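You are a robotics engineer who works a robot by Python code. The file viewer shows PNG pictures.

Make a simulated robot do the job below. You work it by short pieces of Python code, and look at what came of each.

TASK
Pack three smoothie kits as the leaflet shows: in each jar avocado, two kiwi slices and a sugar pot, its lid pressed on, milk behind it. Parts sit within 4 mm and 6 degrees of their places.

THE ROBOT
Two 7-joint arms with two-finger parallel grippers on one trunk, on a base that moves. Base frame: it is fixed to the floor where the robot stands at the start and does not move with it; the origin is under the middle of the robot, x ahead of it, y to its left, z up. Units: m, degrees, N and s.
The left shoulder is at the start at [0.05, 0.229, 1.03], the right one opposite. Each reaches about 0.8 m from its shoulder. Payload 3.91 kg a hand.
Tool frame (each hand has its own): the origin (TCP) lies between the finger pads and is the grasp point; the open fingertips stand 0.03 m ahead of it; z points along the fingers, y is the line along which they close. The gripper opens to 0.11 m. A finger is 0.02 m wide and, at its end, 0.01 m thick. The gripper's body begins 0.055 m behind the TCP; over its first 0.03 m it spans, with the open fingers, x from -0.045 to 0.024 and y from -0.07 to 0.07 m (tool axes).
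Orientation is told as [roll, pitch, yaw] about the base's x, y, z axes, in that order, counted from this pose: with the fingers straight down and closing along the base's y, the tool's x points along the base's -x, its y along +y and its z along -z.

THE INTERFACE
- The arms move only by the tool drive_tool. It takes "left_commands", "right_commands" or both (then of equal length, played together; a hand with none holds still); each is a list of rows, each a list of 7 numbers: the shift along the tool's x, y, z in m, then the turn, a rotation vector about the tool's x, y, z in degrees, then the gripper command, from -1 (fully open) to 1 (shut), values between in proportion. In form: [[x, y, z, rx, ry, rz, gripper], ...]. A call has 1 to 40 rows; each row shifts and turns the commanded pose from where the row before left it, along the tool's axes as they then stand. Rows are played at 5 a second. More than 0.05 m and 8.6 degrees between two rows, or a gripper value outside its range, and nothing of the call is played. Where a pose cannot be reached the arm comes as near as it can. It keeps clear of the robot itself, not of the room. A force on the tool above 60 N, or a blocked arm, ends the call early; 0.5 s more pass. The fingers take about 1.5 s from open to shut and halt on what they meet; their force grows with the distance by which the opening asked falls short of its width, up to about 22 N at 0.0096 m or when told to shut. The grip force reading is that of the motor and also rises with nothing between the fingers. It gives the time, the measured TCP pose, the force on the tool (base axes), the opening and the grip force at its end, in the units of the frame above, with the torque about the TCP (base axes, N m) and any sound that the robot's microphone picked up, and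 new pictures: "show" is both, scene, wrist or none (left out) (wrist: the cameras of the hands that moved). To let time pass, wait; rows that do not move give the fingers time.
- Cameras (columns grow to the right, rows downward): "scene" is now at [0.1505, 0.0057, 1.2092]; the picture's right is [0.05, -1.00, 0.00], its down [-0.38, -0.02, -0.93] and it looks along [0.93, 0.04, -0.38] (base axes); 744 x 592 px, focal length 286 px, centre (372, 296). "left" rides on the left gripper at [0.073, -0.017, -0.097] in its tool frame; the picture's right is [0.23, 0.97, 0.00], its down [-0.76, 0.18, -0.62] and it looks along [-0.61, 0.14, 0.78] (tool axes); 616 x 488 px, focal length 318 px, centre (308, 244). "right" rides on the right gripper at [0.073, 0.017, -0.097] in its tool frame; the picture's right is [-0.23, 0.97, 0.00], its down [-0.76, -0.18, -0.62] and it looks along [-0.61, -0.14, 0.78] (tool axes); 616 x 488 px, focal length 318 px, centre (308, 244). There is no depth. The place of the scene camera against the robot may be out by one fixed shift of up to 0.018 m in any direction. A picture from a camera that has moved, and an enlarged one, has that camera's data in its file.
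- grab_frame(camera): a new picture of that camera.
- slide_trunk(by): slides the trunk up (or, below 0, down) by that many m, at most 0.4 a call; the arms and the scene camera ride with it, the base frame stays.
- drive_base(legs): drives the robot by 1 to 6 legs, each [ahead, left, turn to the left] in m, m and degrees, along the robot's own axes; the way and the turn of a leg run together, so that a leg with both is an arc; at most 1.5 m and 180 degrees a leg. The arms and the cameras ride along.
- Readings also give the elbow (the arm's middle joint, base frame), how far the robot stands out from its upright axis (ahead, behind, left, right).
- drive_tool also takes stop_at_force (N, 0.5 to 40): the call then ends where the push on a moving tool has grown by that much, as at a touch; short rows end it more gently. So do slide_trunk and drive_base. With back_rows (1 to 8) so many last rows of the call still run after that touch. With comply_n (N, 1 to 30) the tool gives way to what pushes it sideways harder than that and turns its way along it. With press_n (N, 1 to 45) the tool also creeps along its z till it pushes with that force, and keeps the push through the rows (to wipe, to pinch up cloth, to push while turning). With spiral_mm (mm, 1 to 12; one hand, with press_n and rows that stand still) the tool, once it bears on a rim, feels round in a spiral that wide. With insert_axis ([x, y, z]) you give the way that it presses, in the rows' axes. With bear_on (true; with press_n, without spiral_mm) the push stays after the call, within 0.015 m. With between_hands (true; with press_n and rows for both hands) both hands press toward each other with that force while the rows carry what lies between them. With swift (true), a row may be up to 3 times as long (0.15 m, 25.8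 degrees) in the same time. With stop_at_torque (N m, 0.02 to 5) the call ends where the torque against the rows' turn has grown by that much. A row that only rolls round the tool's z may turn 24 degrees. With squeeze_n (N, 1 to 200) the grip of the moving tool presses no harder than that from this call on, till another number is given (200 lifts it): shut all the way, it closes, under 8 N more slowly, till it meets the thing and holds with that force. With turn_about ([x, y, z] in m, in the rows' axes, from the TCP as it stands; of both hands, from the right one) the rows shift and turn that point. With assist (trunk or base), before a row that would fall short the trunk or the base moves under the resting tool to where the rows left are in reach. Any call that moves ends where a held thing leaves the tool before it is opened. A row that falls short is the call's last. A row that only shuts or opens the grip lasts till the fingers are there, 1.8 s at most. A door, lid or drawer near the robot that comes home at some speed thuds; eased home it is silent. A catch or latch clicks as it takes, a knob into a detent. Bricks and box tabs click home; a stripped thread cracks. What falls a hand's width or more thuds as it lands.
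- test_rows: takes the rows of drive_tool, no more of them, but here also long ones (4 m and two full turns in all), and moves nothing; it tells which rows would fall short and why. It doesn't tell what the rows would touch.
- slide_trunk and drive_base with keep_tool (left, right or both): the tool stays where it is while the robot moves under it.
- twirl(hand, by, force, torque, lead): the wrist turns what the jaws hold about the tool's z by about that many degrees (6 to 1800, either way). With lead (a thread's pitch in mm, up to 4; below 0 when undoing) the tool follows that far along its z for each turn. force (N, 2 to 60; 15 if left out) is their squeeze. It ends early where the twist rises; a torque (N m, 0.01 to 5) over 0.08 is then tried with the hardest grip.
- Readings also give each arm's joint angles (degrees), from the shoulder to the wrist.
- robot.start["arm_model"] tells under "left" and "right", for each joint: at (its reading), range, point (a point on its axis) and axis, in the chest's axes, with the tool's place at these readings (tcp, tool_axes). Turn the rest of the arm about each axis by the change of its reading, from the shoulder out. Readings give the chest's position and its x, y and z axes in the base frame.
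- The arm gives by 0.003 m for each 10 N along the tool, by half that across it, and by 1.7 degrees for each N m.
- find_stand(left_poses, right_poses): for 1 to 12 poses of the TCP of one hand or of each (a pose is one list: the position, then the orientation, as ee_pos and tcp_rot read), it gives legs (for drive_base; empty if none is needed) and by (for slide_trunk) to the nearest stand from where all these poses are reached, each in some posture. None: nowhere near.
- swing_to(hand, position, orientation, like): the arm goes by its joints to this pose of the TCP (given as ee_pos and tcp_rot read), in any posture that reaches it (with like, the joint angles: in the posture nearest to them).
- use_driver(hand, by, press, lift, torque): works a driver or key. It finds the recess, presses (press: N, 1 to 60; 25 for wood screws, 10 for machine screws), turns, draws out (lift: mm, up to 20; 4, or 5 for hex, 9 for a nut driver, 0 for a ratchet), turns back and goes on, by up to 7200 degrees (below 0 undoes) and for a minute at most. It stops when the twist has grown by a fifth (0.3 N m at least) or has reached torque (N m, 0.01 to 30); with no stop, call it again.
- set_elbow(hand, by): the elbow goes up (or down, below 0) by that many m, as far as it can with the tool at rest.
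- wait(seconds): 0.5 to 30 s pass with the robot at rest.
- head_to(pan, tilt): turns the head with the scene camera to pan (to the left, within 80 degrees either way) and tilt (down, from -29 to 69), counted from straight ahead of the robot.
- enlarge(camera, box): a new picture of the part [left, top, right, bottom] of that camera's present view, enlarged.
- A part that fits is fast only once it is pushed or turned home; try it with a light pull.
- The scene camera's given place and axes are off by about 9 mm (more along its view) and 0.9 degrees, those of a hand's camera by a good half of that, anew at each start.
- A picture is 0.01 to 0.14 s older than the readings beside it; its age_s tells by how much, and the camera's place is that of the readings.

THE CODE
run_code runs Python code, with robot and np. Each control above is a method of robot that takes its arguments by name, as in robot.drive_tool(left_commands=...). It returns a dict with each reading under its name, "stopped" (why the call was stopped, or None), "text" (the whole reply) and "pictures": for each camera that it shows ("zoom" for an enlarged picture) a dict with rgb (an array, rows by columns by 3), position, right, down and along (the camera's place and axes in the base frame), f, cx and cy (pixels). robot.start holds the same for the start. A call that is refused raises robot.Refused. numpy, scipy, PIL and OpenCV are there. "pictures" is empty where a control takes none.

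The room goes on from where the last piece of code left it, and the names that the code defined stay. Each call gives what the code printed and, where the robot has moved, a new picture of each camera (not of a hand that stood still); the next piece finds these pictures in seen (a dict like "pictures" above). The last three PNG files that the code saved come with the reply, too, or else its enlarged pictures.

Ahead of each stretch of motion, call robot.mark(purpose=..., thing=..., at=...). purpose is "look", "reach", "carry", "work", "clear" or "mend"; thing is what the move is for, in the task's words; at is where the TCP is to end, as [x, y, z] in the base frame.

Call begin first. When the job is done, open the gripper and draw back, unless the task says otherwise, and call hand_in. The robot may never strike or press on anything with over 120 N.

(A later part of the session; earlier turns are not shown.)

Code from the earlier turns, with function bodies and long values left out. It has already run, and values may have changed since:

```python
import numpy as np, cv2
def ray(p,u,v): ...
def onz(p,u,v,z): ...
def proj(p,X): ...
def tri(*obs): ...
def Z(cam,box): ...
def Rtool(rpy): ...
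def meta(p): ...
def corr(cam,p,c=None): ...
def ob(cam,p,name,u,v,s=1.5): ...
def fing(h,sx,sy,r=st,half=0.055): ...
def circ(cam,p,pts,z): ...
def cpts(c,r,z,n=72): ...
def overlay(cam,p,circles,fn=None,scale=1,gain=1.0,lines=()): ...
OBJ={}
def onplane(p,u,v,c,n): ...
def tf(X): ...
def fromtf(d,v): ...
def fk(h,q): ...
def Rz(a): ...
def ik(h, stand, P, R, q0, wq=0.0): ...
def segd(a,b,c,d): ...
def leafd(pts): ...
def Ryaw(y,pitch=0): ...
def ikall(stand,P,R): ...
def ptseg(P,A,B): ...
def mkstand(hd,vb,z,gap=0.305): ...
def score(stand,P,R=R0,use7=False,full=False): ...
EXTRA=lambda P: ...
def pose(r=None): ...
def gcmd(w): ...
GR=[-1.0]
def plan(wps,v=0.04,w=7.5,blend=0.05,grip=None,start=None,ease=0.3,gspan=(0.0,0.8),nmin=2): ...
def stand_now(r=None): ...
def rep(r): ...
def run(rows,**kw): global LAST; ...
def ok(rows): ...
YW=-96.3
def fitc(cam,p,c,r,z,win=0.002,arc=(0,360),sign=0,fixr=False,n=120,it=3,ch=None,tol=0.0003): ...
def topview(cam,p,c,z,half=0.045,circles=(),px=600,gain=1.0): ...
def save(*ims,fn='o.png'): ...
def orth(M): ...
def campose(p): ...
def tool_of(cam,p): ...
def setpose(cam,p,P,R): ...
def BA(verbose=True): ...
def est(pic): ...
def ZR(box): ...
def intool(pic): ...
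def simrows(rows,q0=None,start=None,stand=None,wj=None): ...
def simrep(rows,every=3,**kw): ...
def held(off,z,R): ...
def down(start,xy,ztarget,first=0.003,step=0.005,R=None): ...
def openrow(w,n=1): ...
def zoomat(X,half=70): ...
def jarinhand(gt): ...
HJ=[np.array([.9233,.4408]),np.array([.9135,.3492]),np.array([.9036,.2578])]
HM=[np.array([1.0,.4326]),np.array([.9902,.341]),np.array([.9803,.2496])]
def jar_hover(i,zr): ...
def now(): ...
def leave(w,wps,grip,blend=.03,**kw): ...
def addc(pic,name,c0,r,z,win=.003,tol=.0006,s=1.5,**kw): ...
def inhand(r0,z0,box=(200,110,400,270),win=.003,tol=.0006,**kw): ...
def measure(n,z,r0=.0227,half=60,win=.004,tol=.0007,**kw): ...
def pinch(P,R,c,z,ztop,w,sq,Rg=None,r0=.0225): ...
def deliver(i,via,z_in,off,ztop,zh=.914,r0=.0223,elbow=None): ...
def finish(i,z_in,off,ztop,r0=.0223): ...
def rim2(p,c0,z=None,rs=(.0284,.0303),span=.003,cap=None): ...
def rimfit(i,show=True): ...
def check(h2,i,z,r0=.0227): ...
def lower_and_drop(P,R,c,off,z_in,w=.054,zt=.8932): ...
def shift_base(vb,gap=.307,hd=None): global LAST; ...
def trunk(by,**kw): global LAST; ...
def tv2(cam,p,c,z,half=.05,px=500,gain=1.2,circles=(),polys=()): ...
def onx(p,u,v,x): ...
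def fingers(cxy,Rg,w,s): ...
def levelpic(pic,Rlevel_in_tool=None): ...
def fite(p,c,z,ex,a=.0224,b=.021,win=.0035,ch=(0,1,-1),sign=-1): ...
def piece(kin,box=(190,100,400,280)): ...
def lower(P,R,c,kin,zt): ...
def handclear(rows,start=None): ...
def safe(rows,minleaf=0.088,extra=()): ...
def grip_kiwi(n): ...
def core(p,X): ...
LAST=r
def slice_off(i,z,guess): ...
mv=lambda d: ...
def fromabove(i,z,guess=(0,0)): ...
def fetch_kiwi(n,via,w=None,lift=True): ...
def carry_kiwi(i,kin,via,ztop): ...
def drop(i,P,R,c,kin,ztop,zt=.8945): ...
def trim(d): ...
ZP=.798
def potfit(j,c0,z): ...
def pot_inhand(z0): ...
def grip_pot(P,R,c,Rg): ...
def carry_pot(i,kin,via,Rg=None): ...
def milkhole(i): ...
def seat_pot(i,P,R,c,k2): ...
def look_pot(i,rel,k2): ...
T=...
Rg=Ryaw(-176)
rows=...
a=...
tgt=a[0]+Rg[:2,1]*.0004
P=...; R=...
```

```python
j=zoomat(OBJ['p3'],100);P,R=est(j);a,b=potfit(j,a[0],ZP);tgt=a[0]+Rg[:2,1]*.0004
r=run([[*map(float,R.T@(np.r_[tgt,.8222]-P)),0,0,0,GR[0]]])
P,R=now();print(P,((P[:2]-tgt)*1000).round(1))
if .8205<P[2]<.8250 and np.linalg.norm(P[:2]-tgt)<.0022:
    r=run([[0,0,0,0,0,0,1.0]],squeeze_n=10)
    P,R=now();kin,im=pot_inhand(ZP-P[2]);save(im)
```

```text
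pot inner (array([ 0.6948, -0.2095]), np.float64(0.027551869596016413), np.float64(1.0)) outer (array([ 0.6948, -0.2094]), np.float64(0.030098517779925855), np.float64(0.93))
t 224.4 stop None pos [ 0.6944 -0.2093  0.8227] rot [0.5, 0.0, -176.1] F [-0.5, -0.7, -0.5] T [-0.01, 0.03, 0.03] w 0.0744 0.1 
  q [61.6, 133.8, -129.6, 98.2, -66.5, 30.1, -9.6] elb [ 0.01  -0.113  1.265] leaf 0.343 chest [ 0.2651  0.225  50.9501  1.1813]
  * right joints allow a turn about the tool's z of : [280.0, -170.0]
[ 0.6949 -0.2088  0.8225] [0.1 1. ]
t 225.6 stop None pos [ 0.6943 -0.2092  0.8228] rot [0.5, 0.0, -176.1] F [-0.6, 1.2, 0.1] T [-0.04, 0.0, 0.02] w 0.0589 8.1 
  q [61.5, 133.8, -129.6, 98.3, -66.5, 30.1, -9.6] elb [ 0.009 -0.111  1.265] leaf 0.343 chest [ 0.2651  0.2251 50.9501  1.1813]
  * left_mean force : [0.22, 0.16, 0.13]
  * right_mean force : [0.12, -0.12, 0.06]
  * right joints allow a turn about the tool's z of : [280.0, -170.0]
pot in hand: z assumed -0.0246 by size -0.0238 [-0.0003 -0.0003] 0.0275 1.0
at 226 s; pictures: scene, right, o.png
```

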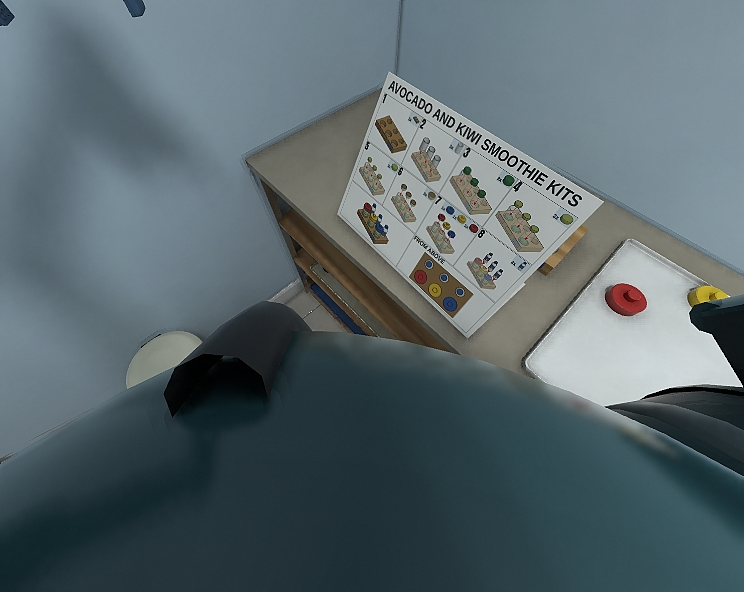

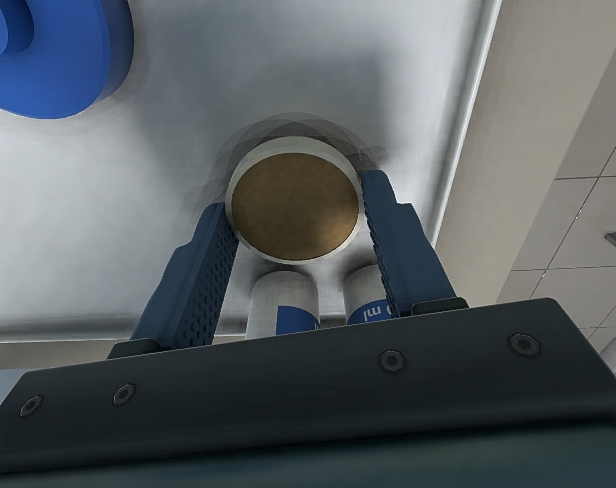

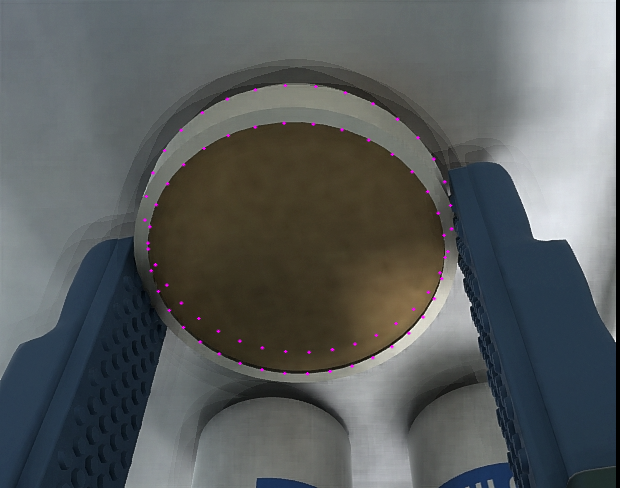

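```python
HOV=carry_pot(2,kin,lambda P:[([P[0]+.004,P[1]+.002,.872],None),([.78,-.08,.89],Ryaw(-150)),([.88,.15,.932],Ryaw(YW-8))])
```

```text
hand to leaflet 0.057
sim: rows 20 min leaf 0.132 margins [109.   9.  19.  31.  63.  27. 152.] err 0.0001 end [  48.   74.  -55.   90. -101.   84.  -20.]
t 229.9 stop None pos [0.9053 0.2557 0.9207] rot [-0.2, 0.2, -96.2] F [-0.9, 0.1, -0.5] T [0.03, -0.04, 0.02] w 0.0589 8.5 
  q [54.5, 76.0, -59.2, 90.4, -97.7, 86.1, -20.4] elb [0.205 0.081 1.135] leaf 0.146 chest [ 0.264   0.2255 50.9501  1.1787]
  * right joints allow a turn about the tool's z of : [190.0, -150.0]
pot in hand: z assumed -0.0238 by size -0.0239 [-0.0003 -0.0003] 0.0275 1.0
[0.9052 0.2554 0.9209] rim [0.9038 0.2582] 0.36
off mm [ 0.9 -2.4]
at 230 s; pictures: scene, right, o.png
```

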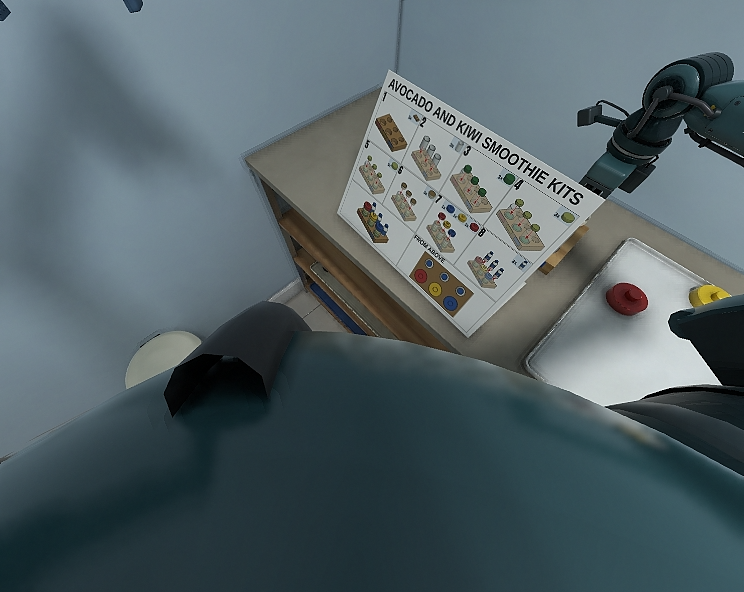

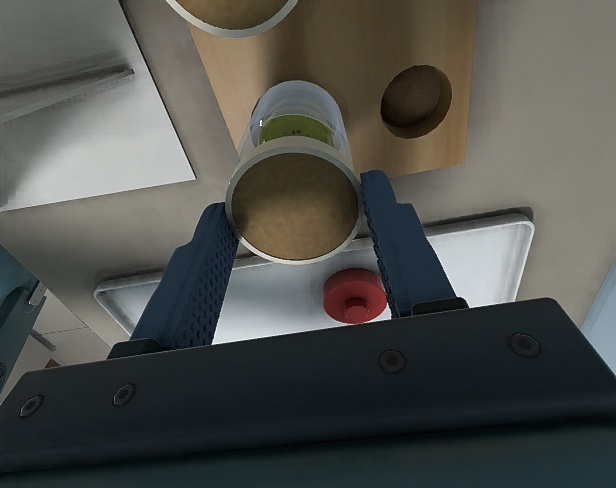

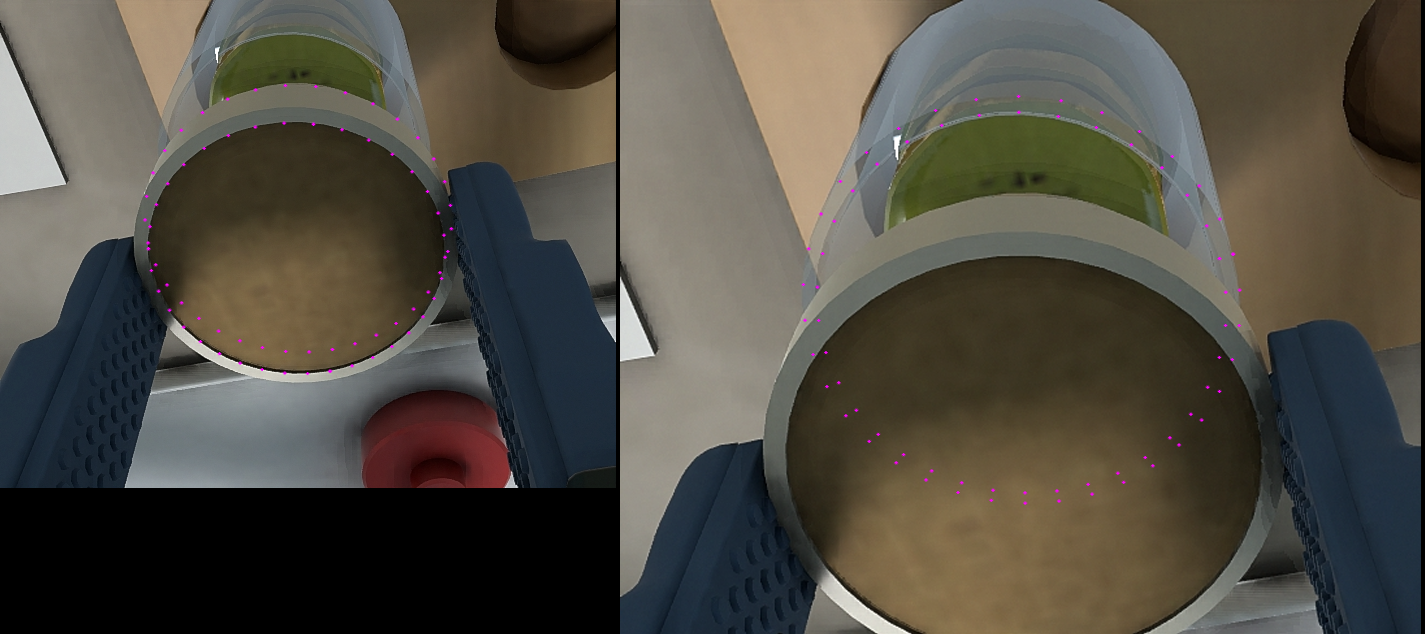

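```python
rel,(e,zt)=seat_pot(2,*HOV)
```

```text
t 232.1 stop stopped in row 8 (right hand): the force on the tool changed by as much as was asked; the commanded pose now lies on the row's line, as far along as the tool got pos [0.9047 0.2581 0.8944] rot [-0.4, 0.2, -96.3] F [-0.4, 0.7, -0.9] T [0.01, -0.02, -0.01] w 0.0589 8.3 
  q [52.2, 74.5, -60.2, 89.2, -98.9, 82.9, -20.1] elb [0.202 0.082 1.126] leaf 0.134 chest [ 0.2639  0.2254 50.9581  1.1786]
  * right joints allow a turn about the tool's z of : [190.0, -150.0]
  * stopped in row 8 (right hand) : the force on the tool changed by as much as was asked; the commanded pose now lies on the row's line, as far along as the tool got
pot in hand: z assumed -0.0239 by size -0.0236 [-0.0003 -0.0003] 0.0275 1.0
pot top z 0.8716 pot-jar mm [-0.7  1. ] 1.0
at 232 s; pictures: scene, right, o.png
```

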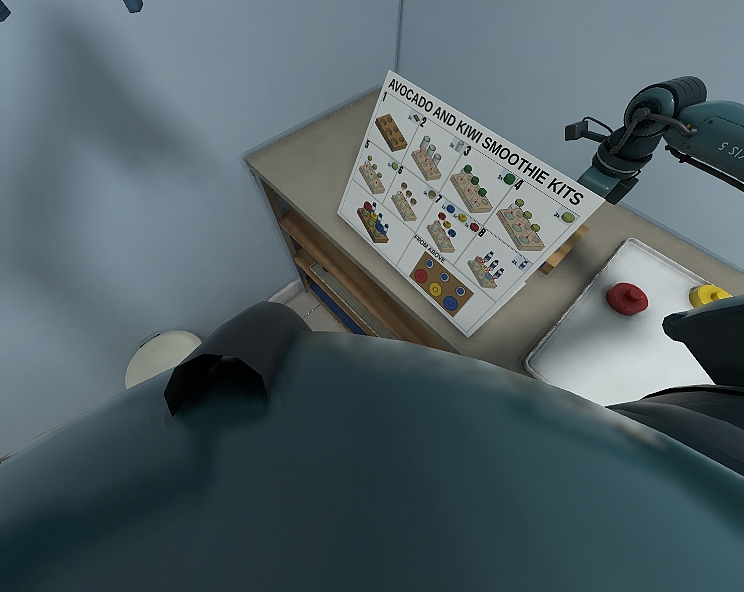

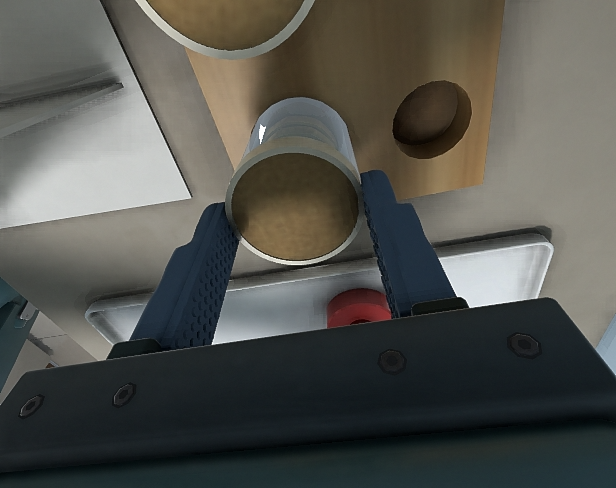

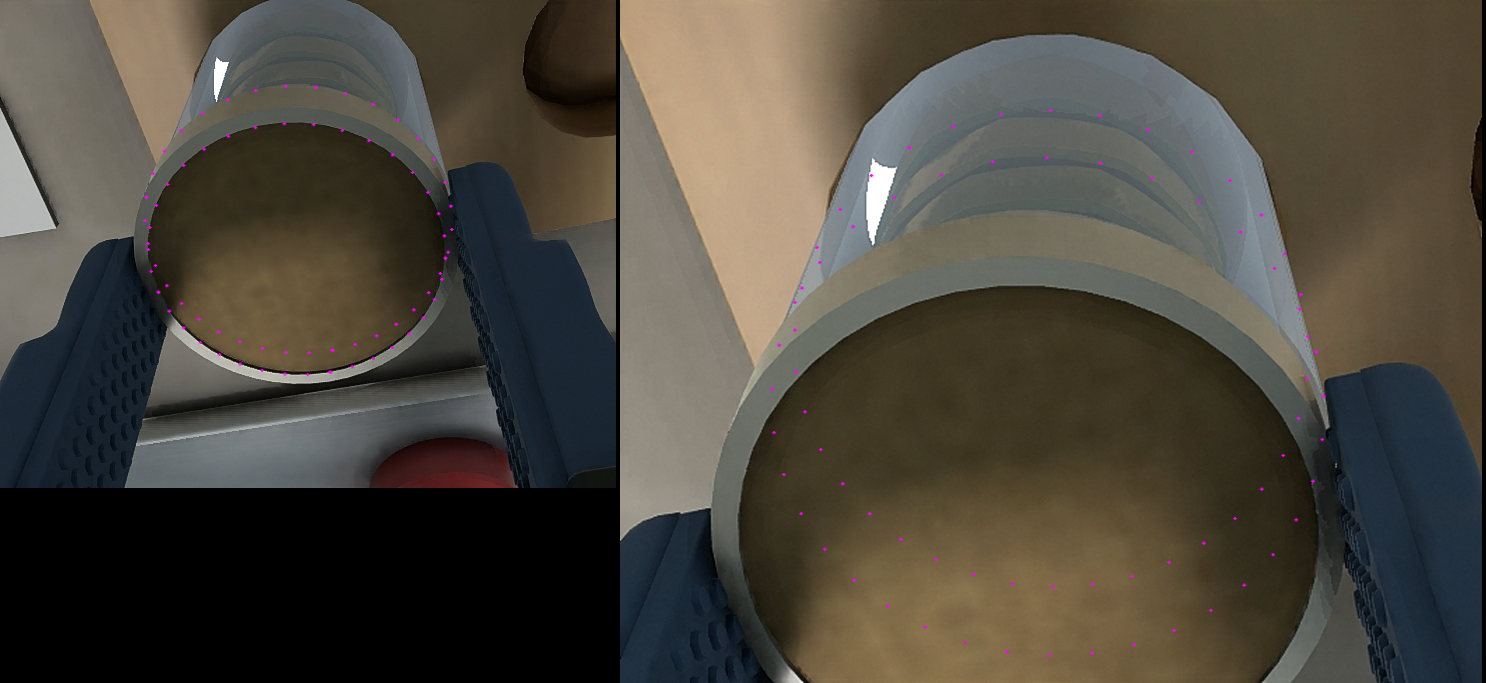

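```python
r=trim(-e);e,zt=look_pot(2,rel,HOV[3])
```

```text
t 232.4 stop None pos [0.9033 0.2586 0.8958] rot [-0.3, 0.3, -96.4] F [-0.3, 0.1, -0.3] T [0.05, -0.01, 0.02] w 0.0589 8.4 
  q [52.1, 74.7, -60.2, 89.5, -98.9, 82.7, -20.0] elb [0.205 0.082 1.127] leaf 0.134 chest [ 0.264   0.2255 50.9501  1.1787]
  * right joints allow a turn about the tool's z of : [190.0, -150.0]
pot in hand: z assumed -0.0239 by size -0.0236 [-0.0003 -0.0003] 0.0275 1.0
pot top z 0.8722 pot-jar mm [-1.4  1. ] 1.0
at 232 s; pictures: scene, o.png
```

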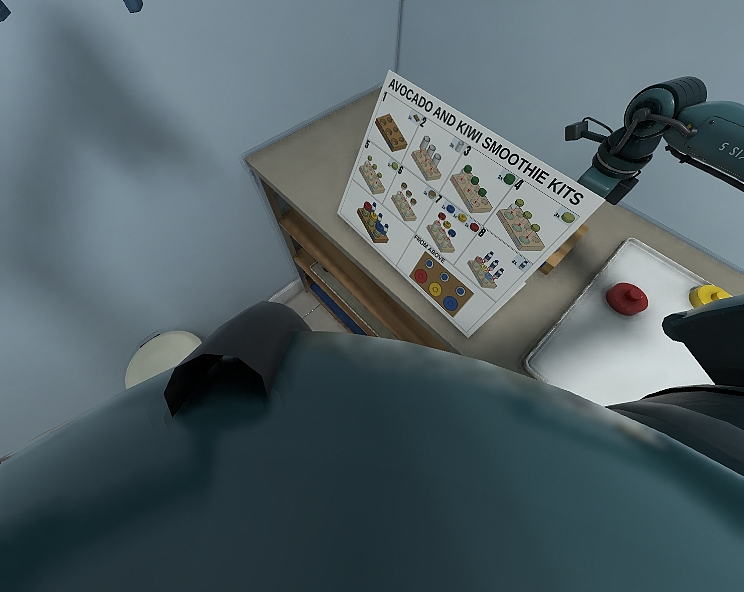

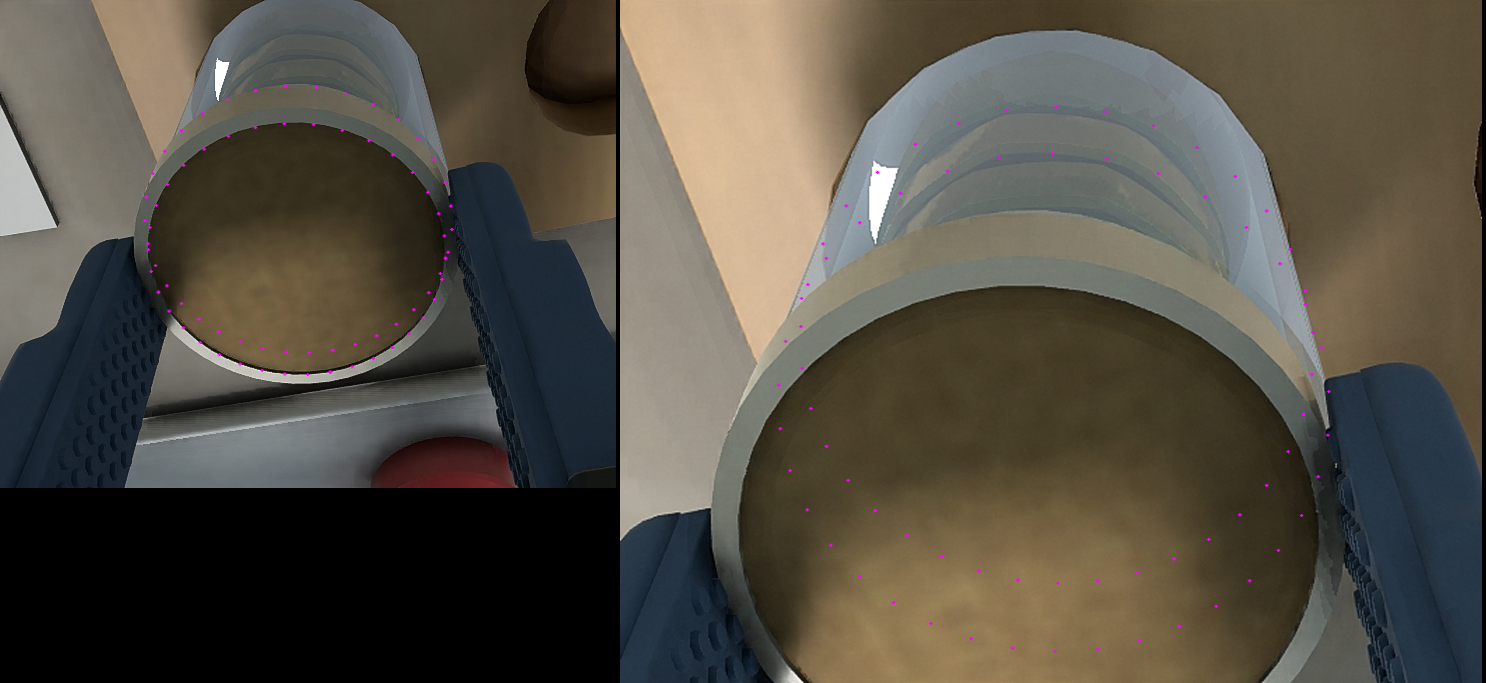

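```python
P,R=now();r=run([[*map(float,R.T@np.r_[-e*1.1,-.0007]),0,0,0,GR[0]]]);e,zt=look_pot(2,rel,HOV[3])
```

```text
t 232.9 stop None pos [0.9058 0.2576 0.8956] rot [-0.4, 0.2, -96.1] F [0.4, 0.2, 0.2] T [-0.01, 0.0, 0.0] w 0.0589 7.9 
  q [52.1, 74.8, -60.2, 89.2, -98.8, 82.7, -20.4] elb [0.205 0.082 1.127] leaf 0.136 chest [ 0.2639  0.2254 50.9501  1.1787]
  * right joints allow a turn about the tool's z of : [190.0, -150.0]
pot in hand: z assumed -0.0239 by size -0.0236 [-0.0003 -0.0003] 0.0275 1.0
pot top z 0.8719 pot-jar mm [-0.3 -0.8] 1.0
at 233 s; pictures: scene, o.png
```

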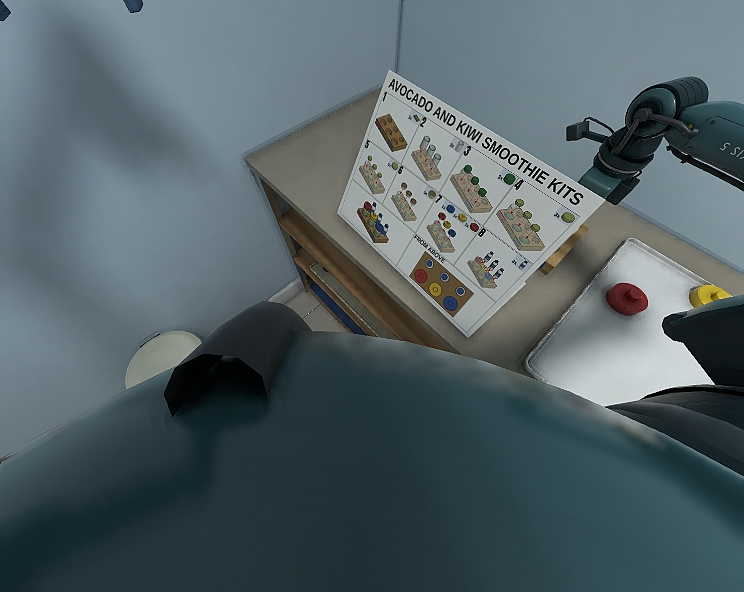

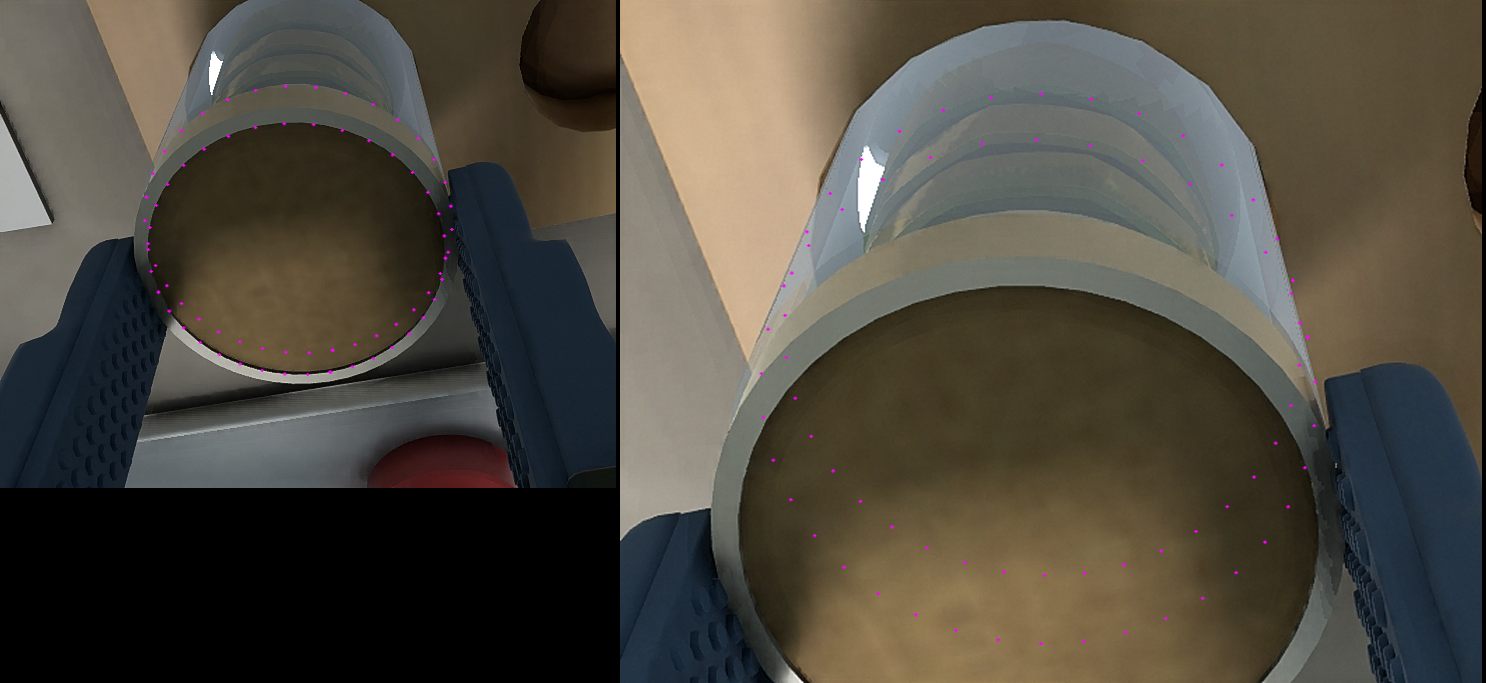

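```python
P,R=now();Rg=Ryaw(YW);THING="red lid"
GRs=GR[0];GR[0]=gcmd(.072)
rows=openrow(.072)+plan([([P[0],P[1],.925],Rg),([.90,.15,.92],None),([*OBJ['red'][:2],.885],None),([*OBJ['red'][:2],.858],None)],blend=.03,start=(P,R),grip=gcmd(.038),gspan=(.4,.95));GR[0]=GRs
if safe(rows):
    robot.mark(purpose="reach",thing=THING,at=[*OBJ['red'][:2],.826])
    r=run(rows)
    j=zoomat(OBJ['red']-[0,0,.012],90);P,R=est(j);print(P)
    k=fitc('right',j,OBJ['red'],.0118,.8048,win=.003,tol=.0003);o=fitc('right',j,k[0],.033,.792,win=.003,tol=.0003);print(k,o)
    save(overlay('right',j,[(k[0],k[1],.8048),(o[0],o[1],.792),(o[0],o[1],.772)],gain=1.5,scale=1.8))
```

```text
hand to leaflet 0.065
sim: rows 9 min leaf 0.136 margins [106.  45.  73.  47.  65.  30. 131.] err 0.0 end [ 40. 101. -74.  93. -83.  57. -41.]
t 235.4 stop None pos [0.8951 0.0632 0.8563] rot [0.3, -0.1, -96.3] F [0.5, -0.1, 0.0] T [0.02, 0.01, -0.01] w 0.045 0.1 
  q [39.3, 101.3, -73.9, 94.4, -82.7, 55.6, -40.4] elb [ 0.157 -0.013  1.215] leaf 0.226 chest [ 0.2639  0.2254 50.9501  1.1787]
  * right joints allow a turn about the tool's z of : [210.0, -130.0]
[0.8953 0.0632 0.8567]
(array([0.8972, 0.0662]), np.float64(0.0119653226984068), np.float64(0.89)) (array([0.8973, 0.0663]), np.float64(0.033355861922114094), np.float64(0.88))
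at 236 s; pictures: scene, right, o.png
```

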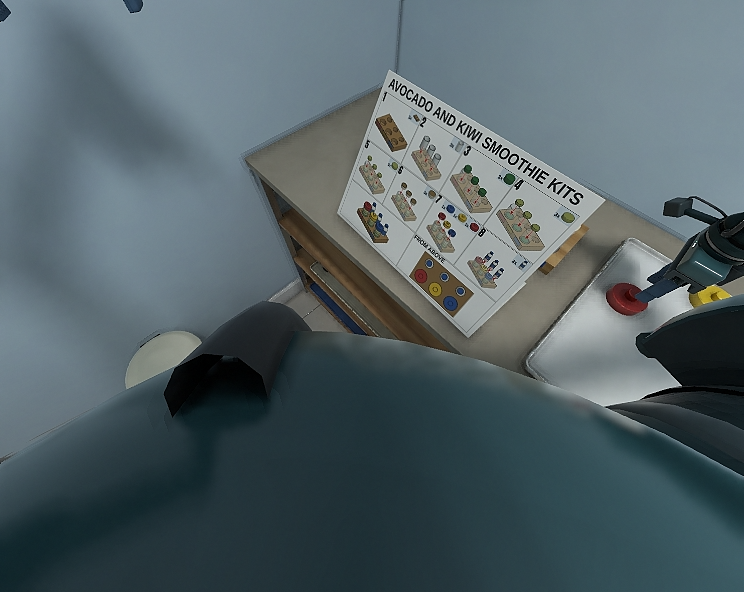

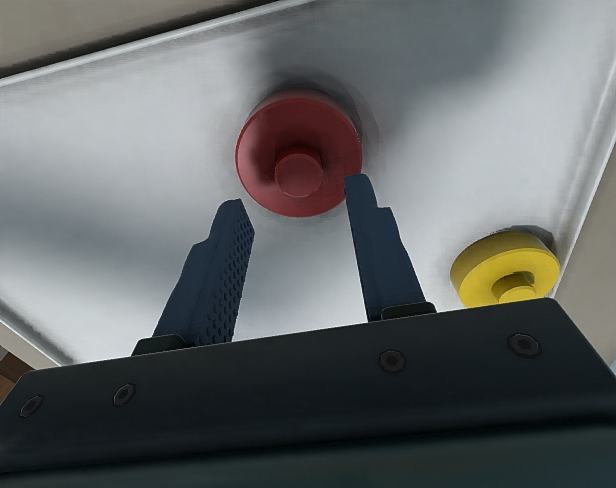

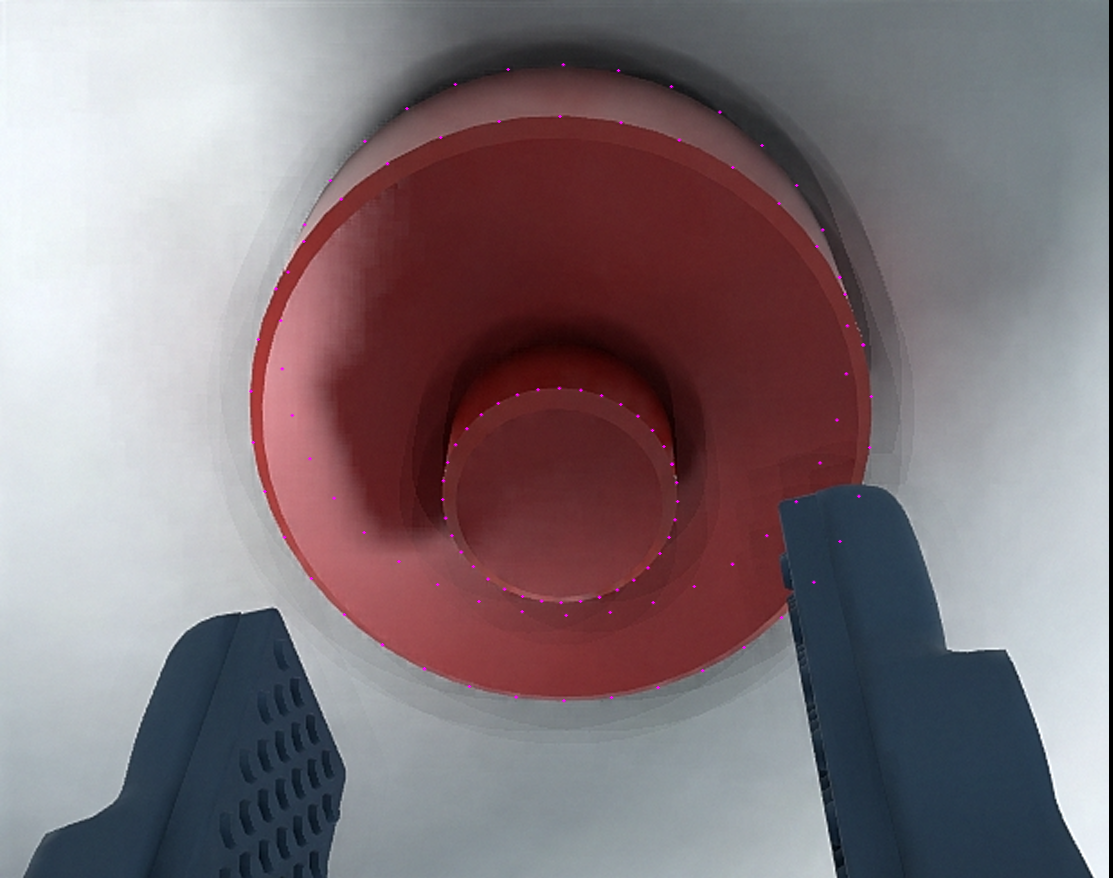

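```python
c=(k[0]+o[0])/2;tgt=c+Rg[:2,1]*.0003
rows=plan([([*tgt,.838],Rg)],v=.012,start=(P,R),ease=0)+[[0,0,.004,0,0,0,GR[0]]]*4
r=run(rows,stop_at_force=2.5)
def lid_inhand(z0,show=True):
    g=ZR([170,95,425,300]);gt=intool(g)
    k=fitc('right',gt,[0,0],.01195,z0+.0128,win=.0035,tol=.0003,arc=(100,260));
    o=fitc('right',gt,[0,0],.0333,z0,win=.004,tol=.0004,arc=(95,265))
    print('in hand: knob',k,'rim',o)
    return k,o,overlay('right',gt,[(k[0],k[1],z0+.0128),(o[0],o[1],z0),(o[0],o[1],z0-.019)],gain=1.5,scale=1.5)
P,R=now();print(P,((P[:2]-tgt)*1000).round(1))
k2,o2,im=lid_inhand(.792-P[2]);save(im)
```

```text
t 237.9 stop stopped in row 6 (right hand): the force on the tool changed by as much as was asked; the commanded pose now lies on the row's line, as far along as the tool got pos [0.8978 0.0689 0.8244] rot [0.2, -0.1, -96.3] F [0.1, 0.2, 1.0] T [0.01, 0.0, -0.01] w 0.038 0.6 
  q [37.4, 97.0, -75.4, 90.9, -84.0, 52.4, -40.0] elb [ 0.17  -0.001  1.197] leaf 0.224 chest [ 0.2639  0.2255 50.9501  1.1786]
  * right joints allow a turn about the tool's z of : [210.0, -130.0]
  * stopped in row 6 (right hand) : the force on the tool changed by as much as was asked; the commanded pose now lies on the row's line, as far along as the tool got
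[0.8979 0.0689 0.8248] [0.4 2.7]
in hand: knob (array([ 0.0027, -0.0005]), np.float64(0.012434160488138935), np.float64(0.79)) rim (array([ 0.0021, -0.0004]), np.float64(0.033457845494593276), np.float64(0.96))
at 238 s; pictures: scene, right, o.png
```

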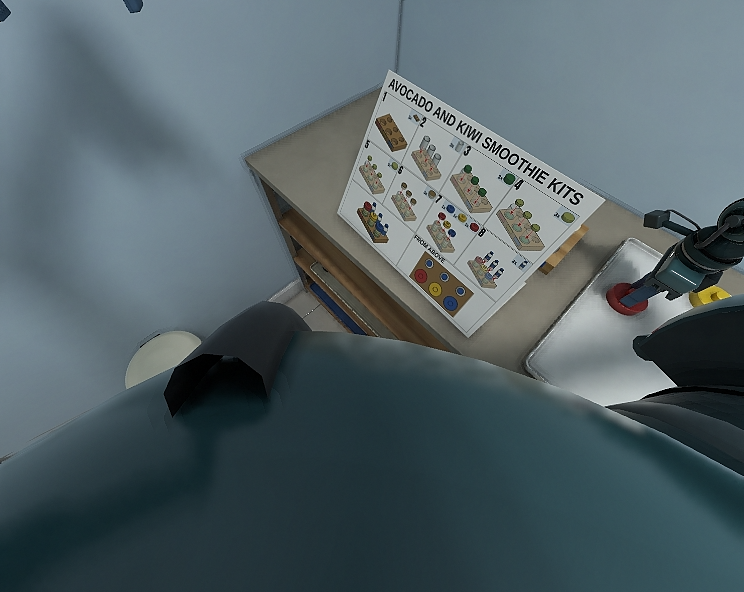

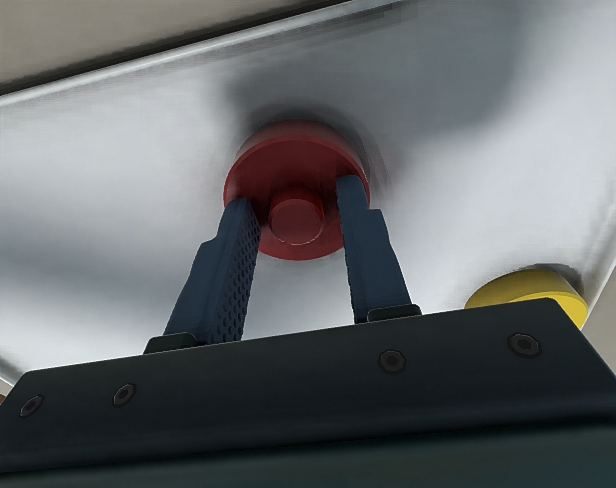

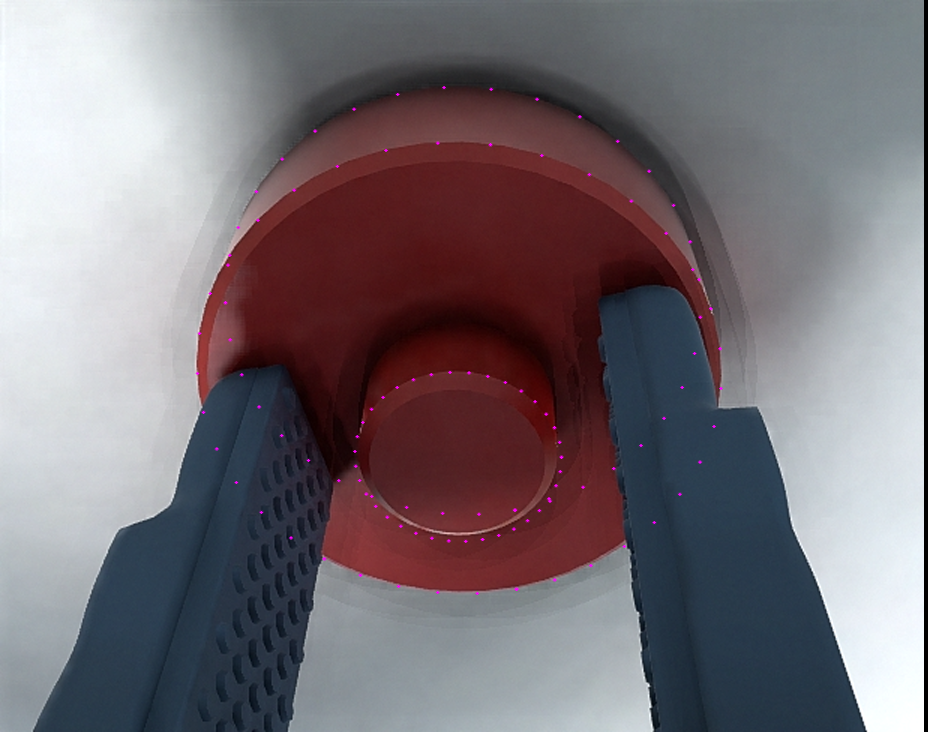

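```python
r=run([[-.0018,0,-.0004,0,0,0,gcmd(.032)],[0,0,0,0,0,0,1.0]],squeeze_n=200)
def lid_inhand(z0):
    g=ZR([170,95,425,300]);gt=intool(g)
    o=fitc('right',gt,[0,0],.0333,z0,win=.004,tol=.0004,arc=(95,265),fixr=True)
    o1=fitc('right',gt,o[0],.0333,z0,win=.001,tol=.0003,arc=(0,360))
    zc=corr('right',gt)['position'][2];z=zc-(zc-z0)*.0333/o1[1]
    o2=fitc('right',gt,o1[0],.0333,z,win=.001,tol=.0003,arc=(0,360),fixr=True)
    k=fitc('right',gt,o2[0],.01195,z+.0128,win=.0012,tol=.0003,arc=(110,250),fixr=True)
    print('in hand: rim',o,o1,'z by size',round(z,4),o2,'knob',k)
    return np.array([-o2[0][0],o2[0][1],-z]),overlay('right',gt,[(k[0],k[1],z+.0128),(o2[0],o2[1],z),(o2[0],o2[1],z-.019)],gain=1.5,scale=1.5)
P,R=now();print(P);kin,im=lid_inhand(.792-P[2]);save(im)
```

```text
t 238.6 stop None pos [0.8974 0.0665 0.8256] rot [-0.2, 0.2, -96.3] F [0.8, -0.6, 0.1] T [0.01, -0.02, -0.01] w 0.0225 22.0 
  q [37.4, 97.3, -75.5, 90.6, -82.9, 52.2, -41.1] elb [ 0.167 -0.002  1.197] leaf 0.227 chest [ 0.264   0.2255 50.9501  1.1787]
  * right joints allow a turn about the tool's z of : [210.0, -130.0]
[0.8977 0.0661 0.8256]
in hand: rim (array([ 0.0002, -0.0002]), 0.0333, np.float64(0.96)) (array([ 0.0003, -0.0002]), np.float64(0.0334355054580071), np.float64(0.83)) z by size -0.0331 (array([ 0.    , -0.0001]), 0.0333, np.float64(0.83)) knob (array([ 0.0002, -0.0003]), 0.01195, np.float64(0.82))
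at 239 s; pictures: scene, right, o.png
```

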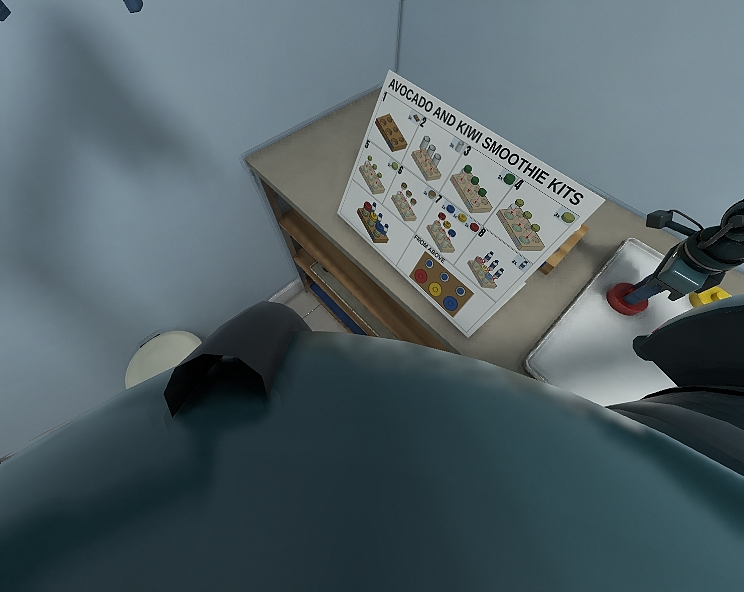

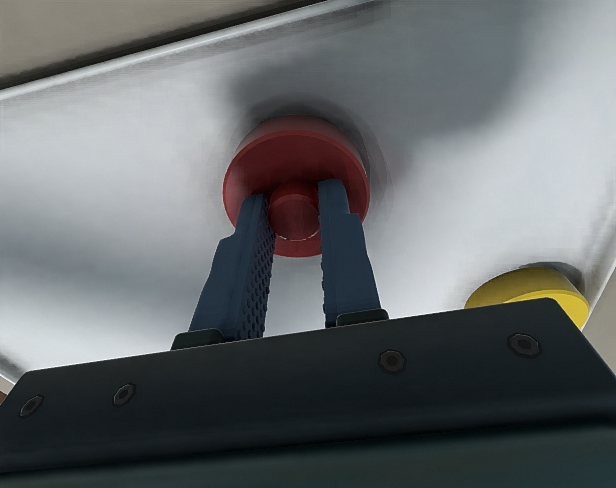

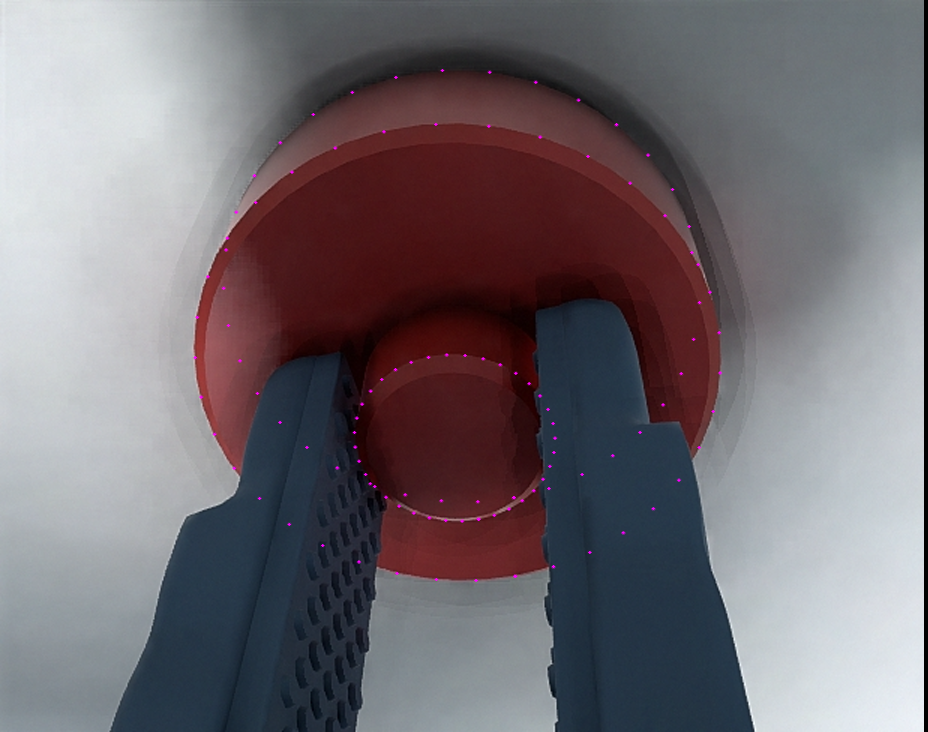

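```python
PJ=[np.array([.9237,.441]),np.array([.9144,.3497]),np.array([.904,.2585])]
def carry_lid(i,kin,via,Rg=None,run_=True):
    Rg=Ryaw(YW) if Rg is None else Rg
    tg=PJ[i]-Rg[:2,0]*.032;P,R=now()
    rows=plan(via(P)+[([*tg,.945],Rg)],blend=.035,start=(P,R),v=.035)
    if not safe(rows,extra=[[.032,0,.015,0,0,0,0],[0,0,.025,0,0,0,0]]) or not run_: print('NOT RUN');simrep(rows+[[.032,0,.015,0,0,0,0],[0,0,.025,0,0,0,0]]);return
    robot.mark(purpose="carry",thing=THING,at=[*PJ[i],.906])
    r=run(rows);return see_pot(i,kin)
def see_pot(i,kin):
    k2,im=lid_inhand(-kin[2]);j=zoomat([*PJ[i],.871],95);P,R=est(j)
    a=fitc('right',j,PJ[i],.0275,.871,win=.003,sign=1,ch=[0,0,1],tol=.0004,fixr=True);a1=fitc('right',j,a[0],.0275,.871,win=.001,sign=1,ch=[0,0,1],tol=.0003)
    m=milkhole(i);print('pot',a,a1,'hole',m,P)
    save(im,overlay('right',j,[(a[0],.0275,.871),(a[0],.03,.861),(a[0],.0303,.83)],gain=1.3,scale=1.3))
    return P,R,a[0],k2,a[0]-m[0]
HOV=carry_lid(0,kin,lambda P:[([P[0],P[1],.88],None),([.90,.17,.947],None),([*PJ[1],.947],None)])
```

```text
hand to leaflet 0.046
sim: rows 16 min leaf 0.063 margins [101.  45.  72.  46.  50.  17. 131.] err 0.0001 end [  66.   39.  -58.   55. -114.   93.  -23.]
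NOT RUN
0 [ 38.  98. -75.  91. -83.  53. -41.] 0.0001 elb [ 0.167 -0.006  1.202] leaf 0.227
3 [ 43. 100. -64.  97. -85.  68. -34.] 0.0 elb [ 0.163 -0.01   1.21 ] leaf 0.204
6 [ 48.  86. -53.  95. -93.  85. -24.] 0.0 elb [0.192 0.036 1.161] leaf 0.176
9 [  57.   66.  -52.   85. -103.   96.  -19.] 0.0 elb [0.213 0.128 1.112] leaf 0.137
12 [  66.   48.  -55.   68. -111.   98.  -19.] 0.0 elb [0.208 0.225 1.099] leaf 0.096
15 [  66.   39.  -58.   55. -114.   93.  -23.] 0.0 elb [0.193 0.27  1.088] leaf 0.063
sim: rows 16 min leaf 0.063 margins [101.  45.  72.  46.  50.  17. 131.] err 0.0001 end [  66.   39.  -58.   55. -114.   93.  -23.]
at 239 s; pictures: none, as the robot has not moved
```

```python
P,R=now();Rg=Ryaw(YW)
tg=PJ[0]-Rg[:2,0]*.032
rows=plan([([P[0],P[1],.88],None),([.90,.17,.947],None),([*PJ[1],.947],None),([*tg,.945],Rg)],blend=.035,start=(P,R),v=.035)+[[.032,0,.015,0,0,0,0],[0,0,.025,0,0,0,0]]
def q_elbow(by,P,R,stand=None):
    s=stand or stand_now();Q,El,S,W=ikall(s,P,R);q=np.array(LAST['right_joint angles']);z=LAST['right_elbow'][2]+by
    cost=np.abs(El[:,2]-z)*1000+np.linalg.norm((Q-q)[:,:6],axis=1)*.15;i=cost.argmin();q1=Q[i].copy();q1,e,pts=ik('right',s,P,R,q1);return q1,pts[3]
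for by in (0,.04,.07,.1,.13):
    q1,el=q_elbow(by,P,R);print(by,q1.round(0),el.round(3));simrep(rows,every=0,q0=q1)
for dz in (.03,.05):
    s=stand_now();s[3]+=dz;q1,e,_=ik('right',s,P,R,np.array(LAST['right_joint angles']));print('trunk',dz,q1.round(0),e);simrep(rows,every=0,q0=q1,stand=s)
```

```text
0 [ 28.  98. -67.  90. -81.  51. -41.] [ 0.711 -0.078  1.203]
sim: rows 16 min leaf 0.051 margins [ 94.  44.  80.  46.  44.  13. 131.] err 0.0001 end [  63.   37.  -50.   55. -120.   96.  -24.]
0.04 [-15. 105. -36.  90. -68.  40. -45.] [ 0.73  -0.045  1.239]
sim: rows 16 min leaf 0.164 margins [  0.   0. 107.  46.  97.  54. 124.] err 0.0778 end [-66. 147.  24.  57. -38.  58. -31.]
0.07 [-33. 114. -30.  90. -50.  31. -55.] [ 0.745 -0.002  1.266]
sim: rows 16 min leaf 0.164 margins [  0.   0. 111.  46. 115.  54. 115.] err 0.0778 end [-66. 147.  24.  57. -38.  58. -31.]
0.1 [-47. 126. -32.  90. -12.  24. -82.] [0.761 0.065 1.283]
sim: rows 16 min leaf 0.164 margins [  0.   0. 109.  46. 123.  54.  90.] err 0.0778 end [-66. 147.  24.  57. -38.  58. -31.]
0.13 [-47. 126. -32.  90. -12.  24. -82.] [0.761 0.065 1.283]
sim: rows 16 min leaf 0.164 margins [  0.   0. 109.  46. 123.  54.  90.] err 0.0778 end [-66. 147.  24.  57. -38.  58. -31.]
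trunk 0.03 [ 36.  94. -78.  87. -83.  49. -41.] 9.748986118002241e-06
sim: rows 16 min leaf 0.079 margins [102.  48.  70.  48.  51.  22. 131.] err 0.0 end [  65.   38.  -61.   53. -113.   88.  -23.]
trunk 0.05 [ 35.  91. -79.  85. -83.  47. -42.] 4.663540889801735e-05
sim: rows 16 min leaf 0.091 margins [102.  50.  69.  48.  52.  25. 130.] err 0.0001 end [  65.   38.  -63.   50. -112.   85.  -24.]
at 239 s; pictures: none, as the robot has not moved
```

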